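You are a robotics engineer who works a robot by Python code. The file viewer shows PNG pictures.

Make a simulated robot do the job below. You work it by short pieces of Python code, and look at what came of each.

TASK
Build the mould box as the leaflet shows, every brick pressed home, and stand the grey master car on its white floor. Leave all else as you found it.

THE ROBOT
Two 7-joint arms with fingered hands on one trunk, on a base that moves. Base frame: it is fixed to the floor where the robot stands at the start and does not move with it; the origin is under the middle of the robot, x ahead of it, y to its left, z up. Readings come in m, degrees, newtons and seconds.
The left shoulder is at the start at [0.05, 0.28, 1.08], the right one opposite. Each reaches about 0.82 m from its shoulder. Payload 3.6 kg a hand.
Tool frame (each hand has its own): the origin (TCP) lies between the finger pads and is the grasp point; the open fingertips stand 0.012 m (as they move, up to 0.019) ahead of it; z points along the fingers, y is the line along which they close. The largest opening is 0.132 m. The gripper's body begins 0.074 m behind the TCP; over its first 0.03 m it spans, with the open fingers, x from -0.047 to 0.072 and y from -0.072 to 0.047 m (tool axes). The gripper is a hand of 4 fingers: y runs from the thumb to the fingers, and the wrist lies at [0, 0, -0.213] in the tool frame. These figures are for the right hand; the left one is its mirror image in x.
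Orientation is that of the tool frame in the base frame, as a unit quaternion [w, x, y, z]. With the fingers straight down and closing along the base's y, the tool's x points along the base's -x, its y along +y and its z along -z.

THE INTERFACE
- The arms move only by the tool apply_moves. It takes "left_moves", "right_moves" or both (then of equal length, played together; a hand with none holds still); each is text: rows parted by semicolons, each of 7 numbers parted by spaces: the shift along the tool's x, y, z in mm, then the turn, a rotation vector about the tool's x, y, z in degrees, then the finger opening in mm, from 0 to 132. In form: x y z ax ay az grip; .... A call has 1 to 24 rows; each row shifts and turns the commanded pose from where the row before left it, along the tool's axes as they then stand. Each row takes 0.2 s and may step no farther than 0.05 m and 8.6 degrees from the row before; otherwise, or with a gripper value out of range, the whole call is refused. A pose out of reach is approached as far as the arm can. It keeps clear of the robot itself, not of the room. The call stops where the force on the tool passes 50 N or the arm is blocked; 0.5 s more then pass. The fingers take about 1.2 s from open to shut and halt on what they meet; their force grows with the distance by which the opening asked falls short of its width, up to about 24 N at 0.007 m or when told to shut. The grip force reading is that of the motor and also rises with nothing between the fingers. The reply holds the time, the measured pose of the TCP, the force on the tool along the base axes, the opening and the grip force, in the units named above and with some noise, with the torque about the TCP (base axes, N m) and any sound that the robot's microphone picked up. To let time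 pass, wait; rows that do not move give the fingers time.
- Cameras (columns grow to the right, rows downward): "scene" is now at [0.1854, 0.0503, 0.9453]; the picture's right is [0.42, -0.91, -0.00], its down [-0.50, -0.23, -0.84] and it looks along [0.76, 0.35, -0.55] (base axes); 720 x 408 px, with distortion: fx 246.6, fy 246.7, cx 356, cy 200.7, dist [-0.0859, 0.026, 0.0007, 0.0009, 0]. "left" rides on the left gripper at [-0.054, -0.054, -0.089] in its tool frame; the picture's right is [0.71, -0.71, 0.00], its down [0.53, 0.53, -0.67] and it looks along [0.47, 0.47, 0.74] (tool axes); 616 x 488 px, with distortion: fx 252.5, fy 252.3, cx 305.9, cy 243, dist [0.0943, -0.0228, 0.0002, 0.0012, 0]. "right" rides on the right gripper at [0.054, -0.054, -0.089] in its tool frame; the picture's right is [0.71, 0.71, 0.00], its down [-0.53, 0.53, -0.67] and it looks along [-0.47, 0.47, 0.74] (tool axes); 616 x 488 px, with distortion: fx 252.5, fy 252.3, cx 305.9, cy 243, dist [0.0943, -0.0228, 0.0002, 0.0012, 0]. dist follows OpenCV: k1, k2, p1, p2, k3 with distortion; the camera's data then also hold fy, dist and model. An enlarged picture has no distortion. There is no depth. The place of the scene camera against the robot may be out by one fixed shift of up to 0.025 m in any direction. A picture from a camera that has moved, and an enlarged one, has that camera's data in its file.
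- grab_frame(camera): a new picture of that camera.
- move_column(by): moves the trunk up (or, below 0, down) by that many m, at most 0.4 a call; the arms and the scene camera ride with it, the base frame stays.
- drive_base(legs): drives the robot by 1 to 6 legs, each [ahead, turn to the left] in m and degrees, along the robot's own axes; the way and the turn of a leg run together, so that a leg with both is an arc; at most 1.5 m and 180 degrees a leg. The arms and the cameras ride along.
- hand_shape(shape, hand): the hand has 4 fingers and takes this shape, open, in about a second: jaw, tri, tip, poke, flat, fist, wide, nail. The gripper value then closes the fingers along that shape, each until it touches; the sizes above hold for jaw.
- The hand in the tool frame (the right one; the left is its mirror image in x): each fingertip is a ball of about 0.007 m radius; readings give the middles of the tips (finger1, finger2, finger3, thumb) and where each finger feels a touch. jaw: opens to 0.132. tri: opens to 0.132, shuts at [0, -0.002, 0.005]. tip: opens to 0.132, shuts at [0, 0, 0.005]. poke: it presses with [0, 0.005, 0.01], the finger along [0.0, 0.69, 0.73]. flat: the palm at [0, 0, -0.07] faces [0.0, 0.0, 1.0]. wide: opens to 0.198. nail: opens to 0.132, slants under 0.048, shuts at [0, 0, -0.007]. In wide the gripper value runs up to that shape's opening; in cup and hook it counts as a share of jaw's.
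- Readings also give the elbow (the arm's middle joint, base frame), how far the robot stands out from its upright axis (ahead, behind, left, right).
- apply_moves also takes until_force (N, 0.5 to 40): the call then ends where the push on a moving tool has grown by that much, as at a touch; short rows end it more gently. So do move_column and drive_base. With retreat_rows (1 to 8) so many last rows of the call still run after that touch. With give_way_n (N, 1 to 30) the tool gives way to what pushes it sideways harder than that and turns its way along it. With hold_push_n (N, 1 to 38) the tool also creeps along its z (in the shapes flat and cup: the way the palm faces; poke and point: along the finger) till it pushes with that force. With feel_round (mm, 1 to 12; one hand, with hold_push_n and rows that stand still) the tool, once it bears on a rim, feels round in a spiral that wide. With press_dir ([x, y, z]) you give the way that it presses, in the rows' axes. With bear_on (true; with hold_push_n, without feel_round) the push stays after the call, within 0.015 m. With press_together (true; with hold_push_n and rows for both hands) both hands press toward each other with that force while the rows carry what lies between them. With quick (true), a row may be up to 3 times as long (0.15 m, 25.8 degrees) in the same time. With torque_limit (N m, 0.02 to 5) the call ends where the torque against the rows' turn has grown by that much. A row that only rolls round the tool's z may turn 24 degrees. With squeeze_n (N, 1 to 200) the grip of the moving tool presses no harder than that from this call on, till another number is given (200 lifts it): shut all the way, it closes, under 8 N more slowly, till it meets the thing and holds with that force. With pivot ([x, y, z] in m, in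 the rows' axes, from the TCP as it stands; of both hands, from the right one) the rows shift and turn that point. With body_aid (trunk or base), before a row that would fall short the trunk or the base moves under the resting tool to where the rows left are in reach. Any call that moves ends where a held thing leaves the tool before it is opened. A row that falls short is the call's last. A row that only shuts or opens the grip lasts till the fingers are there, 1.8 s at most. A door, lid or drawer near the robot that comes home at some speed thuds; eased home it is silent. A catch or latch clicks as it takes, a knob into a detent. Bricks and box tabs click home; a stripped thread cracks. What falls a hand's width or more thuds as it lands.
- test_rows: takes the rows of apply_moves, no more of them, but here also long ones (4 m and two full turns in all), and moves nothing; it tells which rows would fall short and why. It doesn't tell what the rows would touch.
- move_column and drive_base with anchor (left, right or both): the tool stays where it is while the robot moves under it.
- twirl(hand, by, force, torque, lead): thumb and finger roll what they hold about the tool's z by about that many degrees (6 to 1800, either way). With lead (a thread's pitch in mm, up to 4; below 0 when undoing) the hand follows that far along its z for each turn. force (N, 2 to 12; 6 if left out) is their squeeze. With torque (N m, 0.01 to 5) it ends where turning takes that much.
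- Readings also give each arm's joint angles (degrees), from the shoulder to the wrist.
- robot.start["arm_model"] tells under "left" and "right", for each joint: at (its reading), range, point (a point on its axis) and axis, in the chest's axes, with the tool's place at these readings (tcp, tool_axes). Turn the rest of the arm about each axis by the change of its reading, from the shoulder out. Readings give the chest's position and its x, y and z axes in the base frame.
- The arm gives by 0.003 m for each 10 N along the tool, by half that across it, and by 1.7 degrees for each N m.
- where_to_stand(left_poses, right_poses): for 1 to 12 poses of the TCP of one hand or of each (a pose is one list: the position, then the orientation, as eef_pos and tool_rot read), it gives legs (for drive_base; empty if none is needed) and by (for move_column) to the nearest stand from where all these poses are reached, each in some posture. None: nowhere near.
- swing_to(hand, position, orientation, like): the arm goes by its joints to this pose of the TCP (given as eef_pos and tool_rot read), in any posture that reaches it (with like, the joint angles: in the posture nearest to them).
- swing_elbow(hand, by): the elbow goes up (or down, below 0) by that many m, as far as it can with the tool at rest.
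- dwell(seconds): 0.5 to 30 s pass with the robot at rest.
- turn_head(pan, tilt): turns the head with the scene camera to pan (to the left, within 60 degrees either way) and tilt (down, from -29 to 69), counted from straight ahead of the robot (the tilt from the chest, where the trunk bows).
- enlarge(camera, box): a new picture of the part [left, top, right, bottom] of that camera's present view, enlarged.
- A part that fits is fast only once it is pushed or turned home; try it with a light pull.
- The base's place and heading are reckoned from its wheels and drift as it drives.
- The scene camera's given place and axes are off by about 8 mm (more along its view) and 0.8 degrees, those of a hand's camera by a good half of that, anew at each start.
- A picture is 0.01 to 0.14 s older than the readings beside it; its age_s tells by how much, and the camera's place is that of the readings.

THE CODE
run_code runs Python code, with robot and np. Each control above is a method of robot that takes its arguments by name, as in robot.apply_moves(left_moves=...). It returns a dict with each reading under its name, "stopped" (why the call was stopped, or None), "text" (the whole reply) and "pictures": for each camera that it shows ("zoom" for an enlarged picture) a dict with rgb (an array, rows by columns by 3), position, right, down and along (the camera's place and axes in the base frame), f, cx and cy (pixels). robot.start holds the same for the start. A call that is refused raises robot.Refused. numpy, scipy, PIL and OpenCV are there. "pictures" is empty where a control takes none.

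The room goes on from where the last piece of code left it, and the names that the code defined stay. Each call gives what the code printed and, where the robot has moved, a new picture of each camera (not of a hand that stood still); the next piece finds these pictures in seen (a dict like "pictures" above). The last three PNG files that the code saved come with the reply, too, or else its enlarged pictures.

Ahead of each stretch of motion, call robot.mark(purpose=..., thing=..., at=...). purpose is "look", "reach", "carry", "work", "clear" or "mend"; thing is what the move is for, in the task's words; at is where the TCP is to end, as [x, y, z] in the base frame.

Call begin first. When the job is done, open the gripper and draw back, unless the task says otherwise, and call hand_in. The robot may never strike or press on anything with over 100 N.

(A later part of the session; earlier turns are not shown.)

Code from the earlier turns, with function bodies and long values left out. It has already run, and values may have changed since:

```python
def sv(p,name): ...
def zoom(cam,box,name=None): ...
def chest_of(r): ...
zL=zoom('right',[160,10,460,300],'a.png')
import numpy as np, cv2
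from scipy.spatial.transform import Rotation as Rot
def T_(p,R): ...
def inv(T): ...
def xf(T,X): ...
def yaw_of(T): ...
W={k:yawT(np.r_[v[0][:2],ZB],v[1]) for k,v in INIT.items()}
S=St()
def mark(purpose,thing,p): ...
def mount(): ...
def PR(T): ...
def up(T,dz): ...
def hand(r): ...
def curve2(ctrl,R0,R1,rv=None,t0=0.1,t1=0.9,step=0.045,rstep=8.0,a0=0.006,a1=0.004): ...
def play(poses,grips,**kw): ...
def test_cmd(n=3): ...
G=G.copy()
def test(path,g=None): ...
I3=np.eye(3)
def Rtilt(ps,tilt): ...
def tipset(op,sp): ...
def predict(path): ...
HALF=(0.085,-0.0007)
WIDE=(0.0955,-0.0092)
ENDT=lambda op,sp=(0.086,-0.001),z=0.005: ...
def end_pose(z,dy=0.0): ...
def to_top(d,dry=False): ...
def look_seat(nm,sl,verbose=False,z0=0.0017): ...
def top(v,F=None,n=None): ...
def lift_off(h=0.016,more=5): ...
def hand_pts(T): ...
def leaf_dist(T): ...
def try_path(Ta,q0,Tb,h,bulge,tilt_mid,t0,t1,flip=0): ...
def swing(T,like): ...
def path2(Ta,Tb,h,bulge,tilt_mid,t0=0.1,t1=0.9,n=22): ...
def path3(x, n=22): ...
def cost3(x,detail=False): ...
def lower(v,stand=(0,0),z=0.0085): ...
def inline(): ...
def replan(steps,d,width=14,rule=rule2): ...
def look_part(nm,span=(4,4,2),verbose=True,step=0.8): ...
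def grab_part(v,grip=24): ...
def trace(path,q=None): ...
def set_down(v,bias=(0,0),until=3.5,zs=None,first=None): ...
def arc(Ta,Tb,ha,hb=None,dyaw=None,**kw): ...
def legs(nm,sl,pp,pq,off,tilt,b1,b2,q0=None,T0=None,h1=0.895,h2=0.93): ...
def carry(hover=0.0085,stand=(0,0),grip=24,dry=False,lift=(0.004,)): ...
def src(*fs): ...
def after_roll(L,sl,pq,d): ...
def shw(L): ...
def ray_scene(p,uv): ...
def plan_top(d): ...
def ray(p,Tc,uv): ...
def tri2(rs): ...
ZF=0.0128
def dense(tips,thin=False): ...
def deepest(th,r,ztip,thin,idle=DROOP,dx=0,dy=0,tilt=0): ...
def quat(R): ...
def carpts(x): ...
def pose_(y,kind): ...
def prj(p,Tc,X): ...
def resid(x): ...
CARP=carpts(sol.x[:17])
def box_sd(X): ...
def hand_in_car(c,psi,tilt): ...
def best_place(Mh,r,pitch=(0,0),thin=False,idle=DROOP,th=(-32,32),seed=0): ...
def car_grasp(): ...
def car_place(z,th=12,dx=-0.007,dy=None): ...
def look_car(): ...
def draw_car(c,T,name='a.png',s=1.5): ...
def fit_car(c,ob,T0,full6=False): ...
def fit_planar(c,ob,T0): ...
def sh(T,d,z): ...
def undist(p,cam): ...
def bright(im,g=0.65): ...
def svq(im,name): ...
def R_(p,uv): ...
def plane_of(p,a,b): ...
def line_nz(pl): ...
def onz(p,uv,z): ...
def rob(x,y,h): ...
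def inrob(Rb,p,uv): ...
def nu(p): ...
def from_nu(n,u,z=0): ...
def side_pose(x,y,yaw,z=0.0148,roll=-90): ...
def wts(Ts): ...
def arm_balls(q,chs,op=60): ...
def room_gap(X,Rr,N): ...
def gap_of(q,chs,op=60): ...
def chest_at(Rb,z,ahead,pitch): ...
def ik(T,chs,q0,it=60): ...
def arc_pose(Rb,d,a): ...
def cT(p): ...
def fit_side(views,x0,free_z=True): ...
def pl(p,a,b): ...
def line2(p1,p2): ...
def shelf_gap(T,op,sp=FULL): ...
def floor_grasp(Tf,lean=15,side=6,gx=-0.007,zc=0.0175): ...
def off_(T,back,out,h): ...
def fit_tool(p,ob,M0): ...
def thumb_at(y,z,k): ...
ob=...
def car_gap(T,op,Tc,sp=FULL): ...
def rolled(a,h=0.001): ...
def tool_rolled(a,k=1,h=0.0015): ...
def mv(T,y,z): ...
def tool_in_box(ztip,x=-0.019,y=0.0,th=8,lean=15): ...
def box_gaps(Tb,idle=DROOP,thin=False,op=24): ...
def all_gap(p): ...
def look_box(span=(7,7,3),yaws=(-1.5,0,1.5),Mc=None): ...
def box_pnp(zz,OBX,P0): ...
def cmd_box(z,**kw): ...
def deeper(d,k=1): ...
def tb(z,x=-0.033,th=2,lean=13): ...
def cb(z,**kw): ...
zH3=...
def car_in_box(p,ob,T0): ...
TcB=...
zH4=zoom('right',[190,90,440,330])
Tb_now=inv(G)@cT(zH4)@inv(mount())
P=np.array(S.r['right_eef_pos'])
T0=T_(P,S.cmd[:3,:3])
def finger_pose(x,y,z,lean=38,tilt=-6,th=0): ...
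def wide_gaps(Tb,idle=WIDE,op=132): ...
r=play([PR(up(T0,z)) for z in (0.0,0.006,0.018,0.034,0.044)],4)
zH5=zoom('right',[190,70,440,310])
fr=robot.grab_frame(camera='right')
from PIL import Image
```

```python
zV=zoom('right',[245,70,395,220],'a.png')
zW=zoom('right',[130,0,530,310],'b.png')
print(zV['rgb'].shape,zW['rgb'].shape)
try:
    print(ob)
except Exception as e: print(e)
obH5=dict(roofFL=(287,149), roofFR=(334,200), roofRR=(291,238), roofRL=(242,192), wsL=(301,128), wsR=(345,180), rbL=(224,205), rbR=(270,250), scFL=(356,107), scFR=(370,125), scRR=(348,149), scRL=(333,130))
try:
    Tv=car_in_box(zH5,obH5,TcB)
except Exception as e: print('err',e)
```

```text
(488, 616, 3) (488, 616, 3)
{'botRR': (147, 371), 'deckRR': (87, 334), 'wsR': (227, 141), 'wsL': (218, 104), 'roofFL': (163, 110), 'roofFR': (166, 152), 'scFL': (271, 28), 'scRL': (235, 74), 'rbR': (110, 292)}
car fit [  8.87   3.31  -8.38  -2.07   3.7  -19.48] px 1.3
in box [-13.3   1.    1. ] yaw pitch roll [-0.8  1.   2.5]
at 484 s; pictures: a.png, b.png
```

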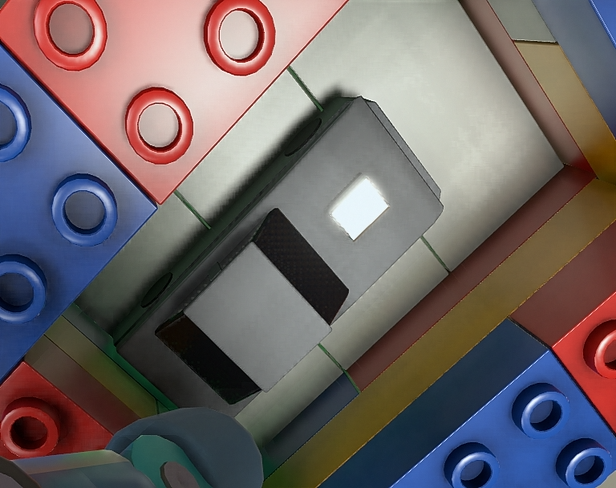

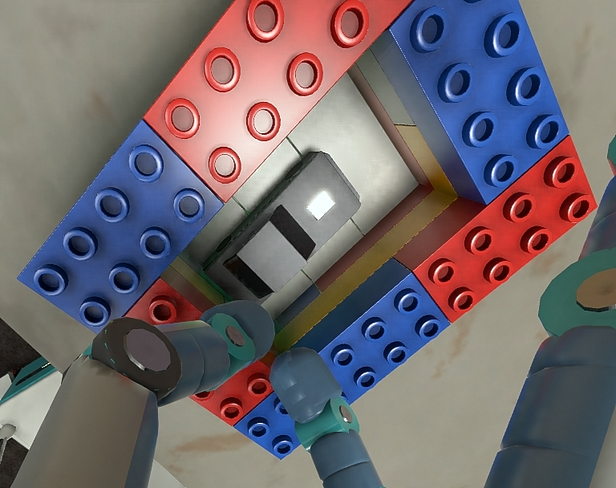

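```python
import os
print(os.getcwd(), sorted(os.listdir('.'))[:60])
print({k:np.round(np.array(v)*1e3,1).tolist() for k,v in CARP.items()})
pics=[k for k,v in globals().items() if isinstance(v,dict) and 'rgb' in v]
print(pics)
fs=robot.grab_frame(camera='scene')['pictures']['scene']; sv(fs,'a.png')
```

```text
/workdir/runs/start0 ['.link', '.mark', '.new', '.shown', 'a.png', 'b.png', 'c.png', 'd.png', 'e.png', 'l.png', 'now.json', 'p.png', 'pics', 'printed.txt', 'r.png', 's.png', 'vis.py', 'vis2.py', 'vis3.py', 'z1.png', 'z2.png', 'z3.png']
{'roofFL': [2.1, 12.2, 21.3], 'roofRL': [-16.7, 12.2, 21.3], 'wsL': [9.5, 11.5, 14.0], 'rbL': [-25.1, 11.5, 13.9], 'deckRL': [-33.5, 14.3, 13.2], 'botRL': [-33.6, 14.8, 0.0], 'scFL': [26.0, 3.8, 16.0], 'scRL': [16.6, 3.8, 16.0], 'roofFR': [2.1, -12.2, 21.3], 'roofRR': [-16.7, -12.2, 21.3], 'wsR': [9.5, -11.5, 14.0], 'rbR': [-25.1, -11.5, 13.9], 'deckRR': [-33.5, -14.3, 13.2], 'botRR': [-33.6, -14.8, 0.0], 'scFR': [26.0, -3.8, 16.0], 'scRR': [16.6, -3.8, 16.0]}
['S1', 'zr', 'zl', 'zs', 'za', 'z2a', 'z2b', 'z2c', 'z2r', 'z2r2', 'p', 'zL', 'zA', 'zB', 'zC', 'pB', 'pR', 'pr', 'pz', 'z4r', 'z5a', 'z5b', 'z5s', 'zh', 'full', 'pm', 'z1', 'z2', 'z3', 'l', 'z4', 'z5', 'zc', 'zs_', 'zs2', 'ph', 'zc2', 'zs3', 'pf', 'ze', 'ze2', 'zf', 'zg_', 'PA', 'PB', 'PC', 'PL', 'PD', 'PE', 'zf2', 'PF', 'zF1', 'zF1e', 'zF2', 'zF2e', 'zF2s', 'zF3', 'zF4', 'zF5', 'zF6', 'zF7', 'zF8', 'zF9', 'zG1', 'zB1', 'zB2', 'zG2', 'zG3', 'zH', 'zH2', 'zH3', 'zH4', 'zH5', 'zV', 'zW']
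at 484 s; pictures: a.png
```

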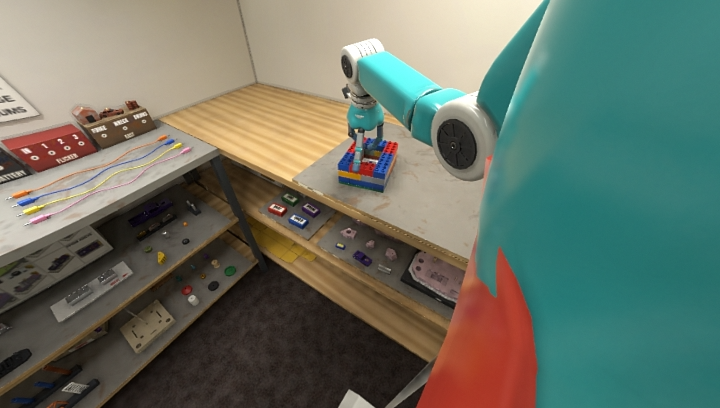

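```python
names=['zr','zl','zs','za','z2a','z2b','z2c','z2r','z2r2','zL','zA','zB','zC','z4r','z5a','z5b']
tiles=[]
for n in names:
    im=cv2.resize(globals()[n]['rgb'],(300,200)); cv2.putText(im,n,(5,20),0,0.7,(255,0,0),2); tiles.append(im)
M=np.vstack([np.hstack(tiles[i:i+4]) for i in range(0,16,4)])
Image.fromarray(M).quantize(256).save('a.png')
zS=zoom('scene',[315,120,425,200],'b.png')
```

```text
at 484 s; pictures: a.png, b.png
```

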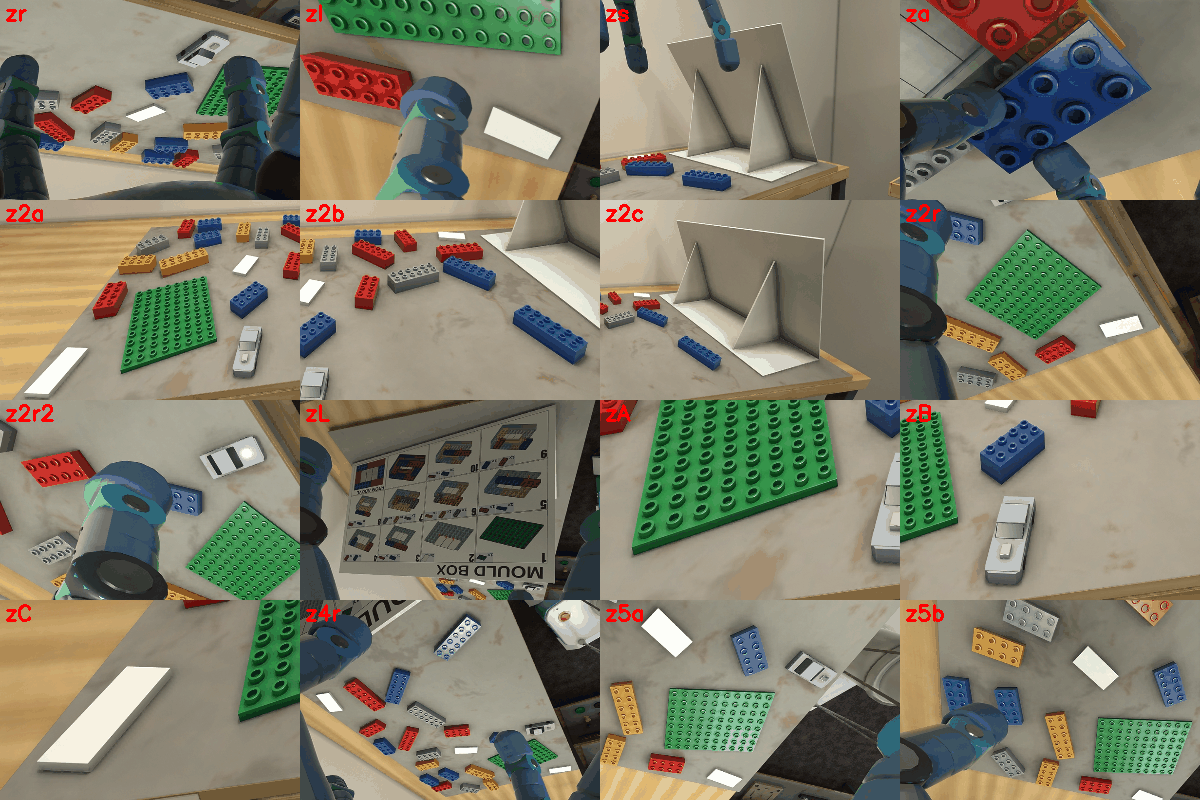

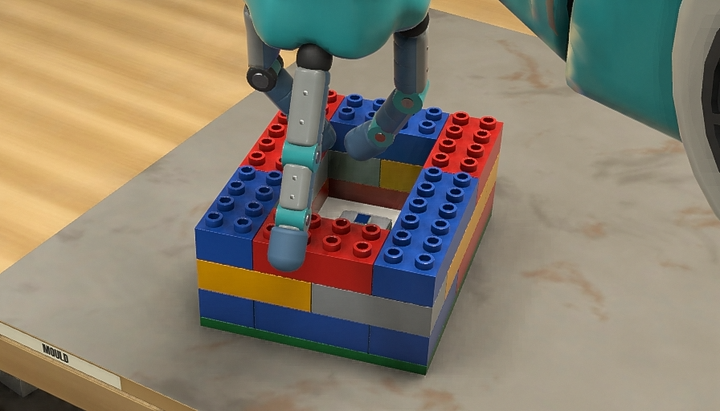

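```python
im=cv2.rotate(zL['rgb'],cv2.ROTATE_180); im=cv2.resize(im,None,fx=1.8,fy=1.8,interpolation=cv2.INTER_CUBIC)
im=np.clip(im.astype(float)*1.7,0,255).astype(np.uint8)
Image.fromarray(im).quantize(256).save('a.png')
print(os.path.getsize('a.png'))
print(S.cmd.round(3), S.grip, S.r['right_joint angles'], S.r.get('right_elbow'))
print(S.r['text'])
```

```text
449620
[[ 0.761  0.624  0.176  0.548]
 [ 0.608 -0.781  0.14   0.344]
 [ 0.225  0.    -0.974  0.918]
 [ 0.     0.     0.     1.   ]] 4 [17.2, 17.5, 30.0, 75.6, -2.2, -89.6, 135.0] [0.4821, 0.027, 1.1106]
time: 483.9
left_eef_pos: [-0.321, -0.0369, 1.2677]
left_tool_rot: [-0.001, 0.832, -0.554, -0.001]
left_wrist_force: [-0.6, 0.5, 0.4]
left_wrist_torque: [0.02, 0.01, -0.02]
left_opening: 0.132
left_grip_force: 0.1
left_shape: jaw
left_fingertips: [[-0.073, 0.0009, 0.0043], [-0.0005, 0.0725, 0.0051], [0.0734, 0.0003, 0.0047], [0.0003, -0.0733, 0.005]]
left_joint angles: [53.0, 78.8, -31.9, 112.6, -83.7, 106.6, -44.2]
left_elbow: [-0.4013, -0.3037, 1.3958]
right_eef_pos: [0.5479, 0.3443, 0.9203]
right_tool_rot: [-0.04, 0.936, 0.333, 0.107]
right_wrist_force: [1.0, -0.2, -0.4]
right_wrist_torque: [0.02, 0.0, 0.0]
right_opening: 0.0042
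right_grip_force: 0.0
right_shape: tip
right_fingertips: [[0.0947, -0.0001, -0.0084], [-0.0003, 0.0088, 0.0045], [-0.093, -0.0002, -0.0058], [0.0, -0.0091, 0.0053]]
right_joint angles: [17.2, 17.5, 30.0, 75.6, -2.2, -89.6, 135.0]
right_elbow: [0.4821, 0.027, 1.1106]
right joints allow a turn about the tool's z of: [80.0, -360.0]
trunk travel left (down, up): [-0.659, 0.017]
robot x, y, heading: [0.1828, -0.2564, 112.5]
stands out: [0.498, 0.261, 0.629, 0.665]
chest position: [0.1816, -0.2537, 1.3815]
chest axes: [[-0.3849, 0.923, -0.0006], [-0.923, -0.3849, 0.0], [-0.0002, 0.0006, 1.0]]
head pan, tilt: [-57.9, 42.1]
at 484 s; pictures: a.png
```

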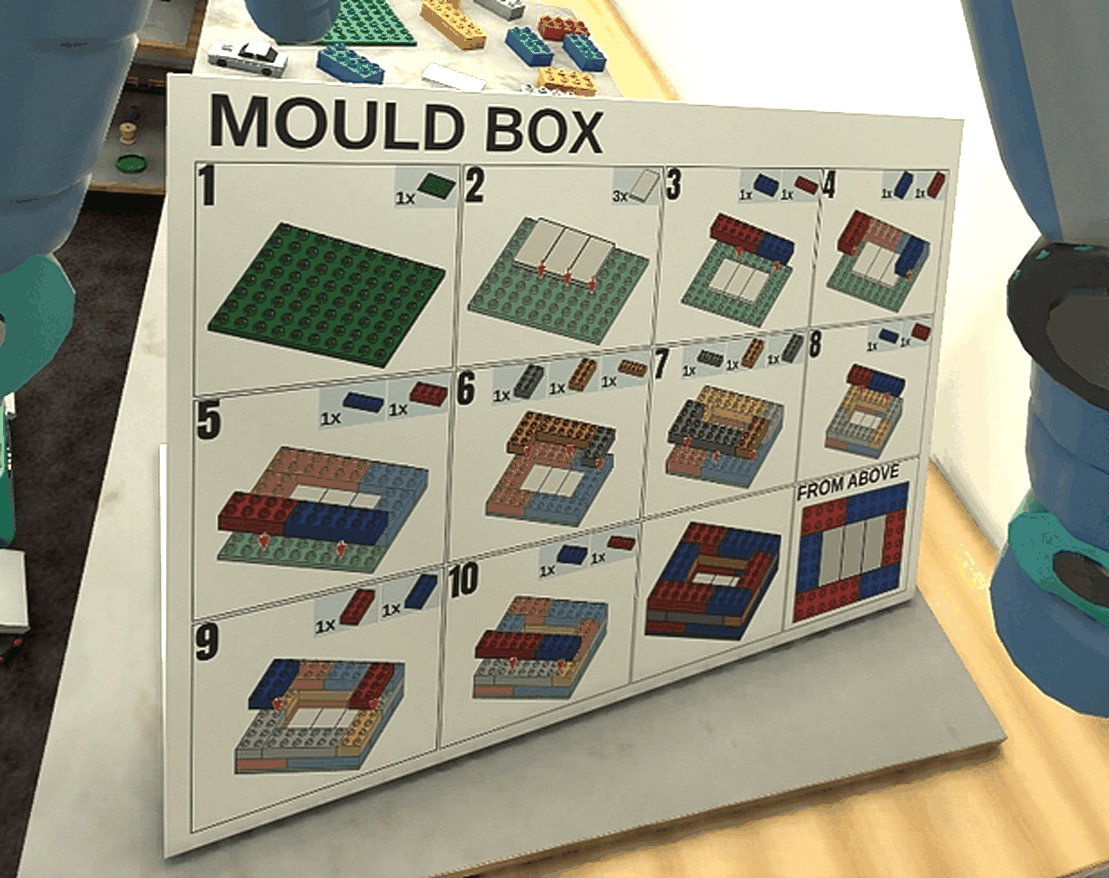

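```python
P0,R0=PR(S.cmd)
cands={}
for name,pe,tilt in [('a',[0.50,0.19,1.03],0),('b',[0.52,0.20,1.03],10),('c',[0.56,0.18,1.04],15),('d',[0.54,0.22,1.04],20)]:
    pe=np.array(pe)
    d=np.array([0.4,0.9,0]); d/=np.linalg.norm(d); ax=np.cross([0,0,-1],d)
    R1=Rot.from_rotvec(ax*np.radians(tilt)).as_matrix()@R0
    path=curve2([P0,P0+[0,0,0.08],pe+[0.01,0.06,-0.005],pe],R0,R1)
    cands[name]=path
    pr_=predict(path)
    print(name,len(path),pr_,test(path,132))
    try: print('  gap',gap_of(np.array(pr_[0],float),chest_of(S.r),132))
    except Exception as e: print(e)
```

```text
a 8 ([24, -20, 56, 128, -36, -108, 98], 'least margin 3 (j6)', 'err 106.6') every row is in reach
  gap {'table': (208, 'f1'), 'front': (562, 'f3'), 'box': (155, 'f3'), 'leaf': (288, 'shoulder'), 'floor': (1009, 'f2')}
b 8 ([-4, 6, 25, 129, -7, -110, 137], 'least margin 5 (j6)', 'err 0.8') every row is in reach
  gap {'table': (185, 'f2'), 'front': (565, 'f3'), 'box': (147, 'f3'), 'leaf': (136, 'elbow'), 'floor': (993, 'f2')}
c 9 ([-11, 6, 30, 135, -3, -105, 134], 'least margin 9 (j4)', 'err 0.7') every row is in reach
  gap {'table': (186, 'f2'), 'front': (608, 'f3'), 'box': (158, 'f3'), 'leaf': (107, 'elbow'), 'floor': (998, 'f2')}
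d 8 ([-7, 6, 25, 130, -9, -99, 137], 'least margin 14 (j4)', 'err 1.1') every row is in reach
  gap {'table': (177, 'f2'), 'front': (563, 'f3'), 'box': (139, 'f2'), 'leaf': (124, 'elbow'), 'floor': (989, 'f2')}
at 484 s; pictures: scene
```

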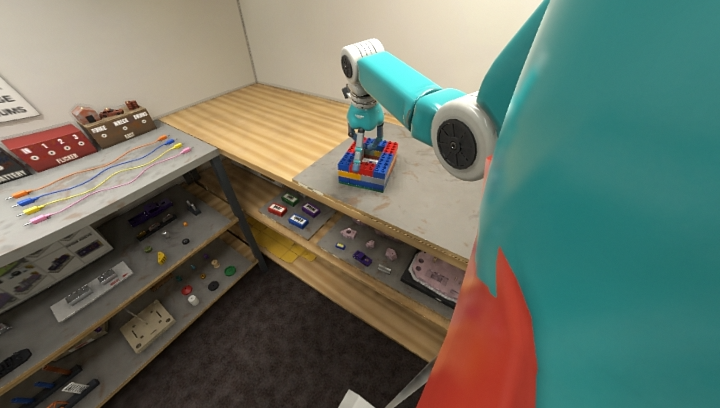

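```python
for name,pe,tilt in [('e',[0.47,0.25,1.03],12),('f',[0.45,0.24,1.04],15),('g',[0.43,0.25,1.04],15)]:
    pe=np.array(pe)
    d=np.array([0.4,0.9,0]); d/=np.linalg.norm(d); ax=np.cross([0,0,-1],d)
    R1=Rot.from_rotvec(ax*np.radians(tilt)).as_matrix()@R0
    path=curve2([P0,P0+[0,0,0.08],pe+[0.04,0.04,-0.005],pe],R0,R1)
    cands[name]=path
    pr_=predict(path)
    print(name,len(path),pr_,test(path,132))
    print('  gap',gap_of(np.array(pr_[0],float),chest_of(S.r),132))
```

```text
e 8 ([4, 5, 18, 121, -14, -108, 141], 'least margin 7 (j6)', 'err 0.7') every row is in reach
  gap {'table': (188, 'f2'), 'front': (504, 'f3'), 'box': (138, 'f1'), 'leaf': (179, 'elbow'), 'floor': (988, 'f2')}
f 8 ([3, 3, 14, 125, -18, -108, 143], 'least margin 7 (j6)', 'err 0.8') every row is in reach
  gap {'table': (205, 'f2'), 'front': (509, 'f3'), 'box': (153, 'f1'), 'leaf': (182, 'elbow'), 'floor': (997, 'f2')}
g 8 ([5, 2, 12, 122, -20, -109, 145], 'least margin 6 (j6)', 'err 0.8') every row is in reach
  gap {'table': (203, 'f1'), 'front': (496, 'f3'), 'box': (151, 'f1'), 'leaf': (195, 'elbow'), 'floor': (992, 'f2')}
at 484 s; pictures: scene
```

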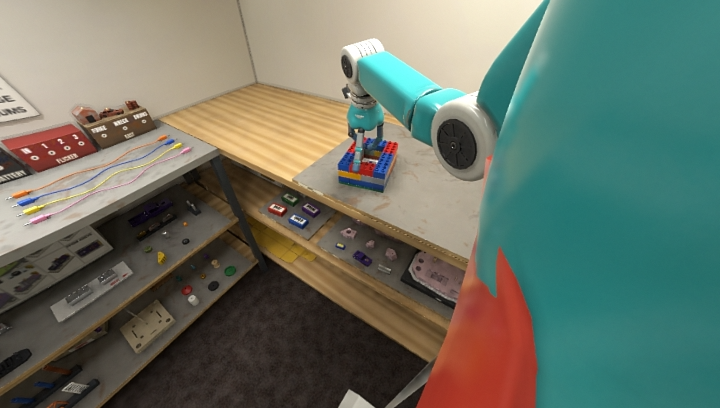

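```python
pe=np.array([0.47,0.25,1.03])
R1=Rot.from_rotvec(ax*np.radians(18)).as_matrix()@R0
path=curve2([P0,P0+[0,0,0.08],pe+[0.04,0.04,-0.005],pe],R0,R1)
pr_=predict(path); print(pr_,test(path,132),gap_of(np.array(pr_[0],float),chest_of(S.r),132))
n=len(path); grips=[4,20]+list(np.minimum(132,np.linspace(45,150,n-2)).round())
print(grips)
assert 'every row' in test(path,132)
mark('clear','grey master car in the mould box',pe)
r=play(path,grips,squeeze_n=200)
```

```text
([1, 3, 16, 123, -18, -102, 143], 'least margin 13 (j6)', 'err 0.9') every row is in reach {'table': (181, 'f2'), 'front': (506, 'f3'), 'box': (135, 'f1'), 'leaf': (173, 'elbow'), 'floor': (981, 'f2')}
[4, 20, np.float64(45.0), np.float64(66.0), np.float64(87.0), np.float64(108.0), np.float64(129.0), np.float64(132.0)]
t 486.0 pos [0.4696, 0.2487, 1.0294] off [-0.4 -1.3 -0.6] F [-0.6, 0.8, -0.2] Tq [0.01, 0.0, 0.02] open 0.1049 grip 0.1 q [1, 4, 16, 124, -17, -102, 143] | []
at 486 s; pictures: scene, right
```

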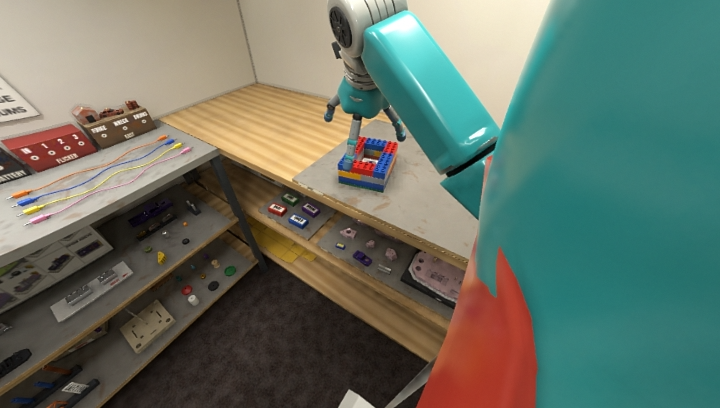

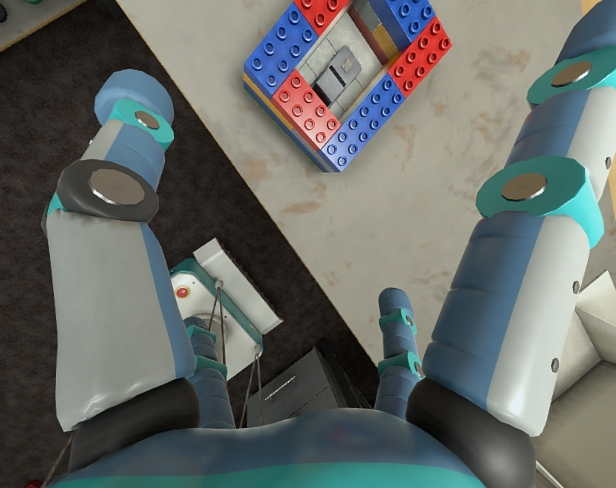

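```python
zE1=zoom('right',[235,0,460,180],'a.png')
zE2=zoom('scene',[320,125,420,200],'b.png')
```

```text
at 486 s; pictures: a.png, b.png
```

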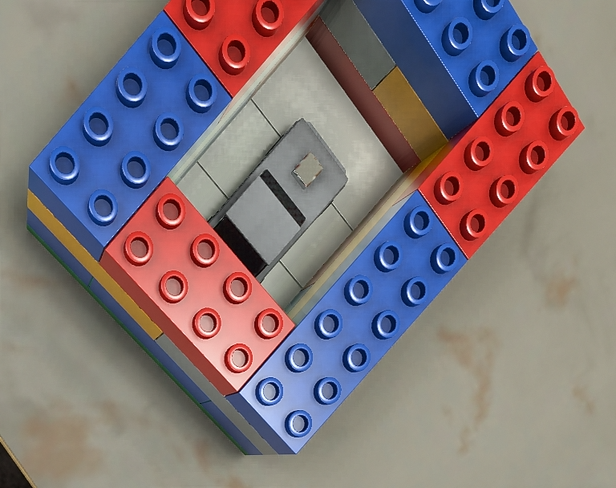

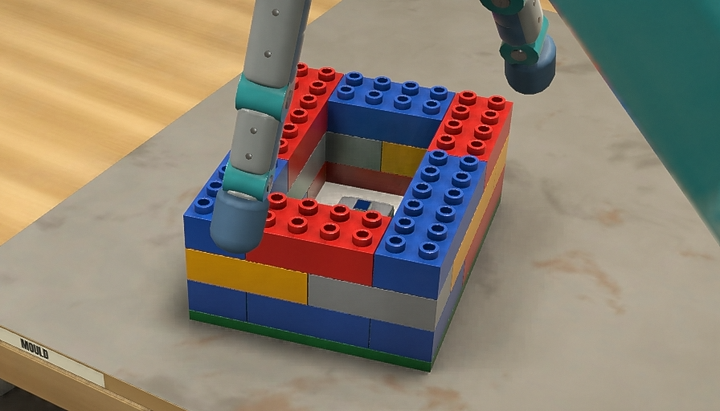

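Request:
hand_in()

```text
Handed in.
```

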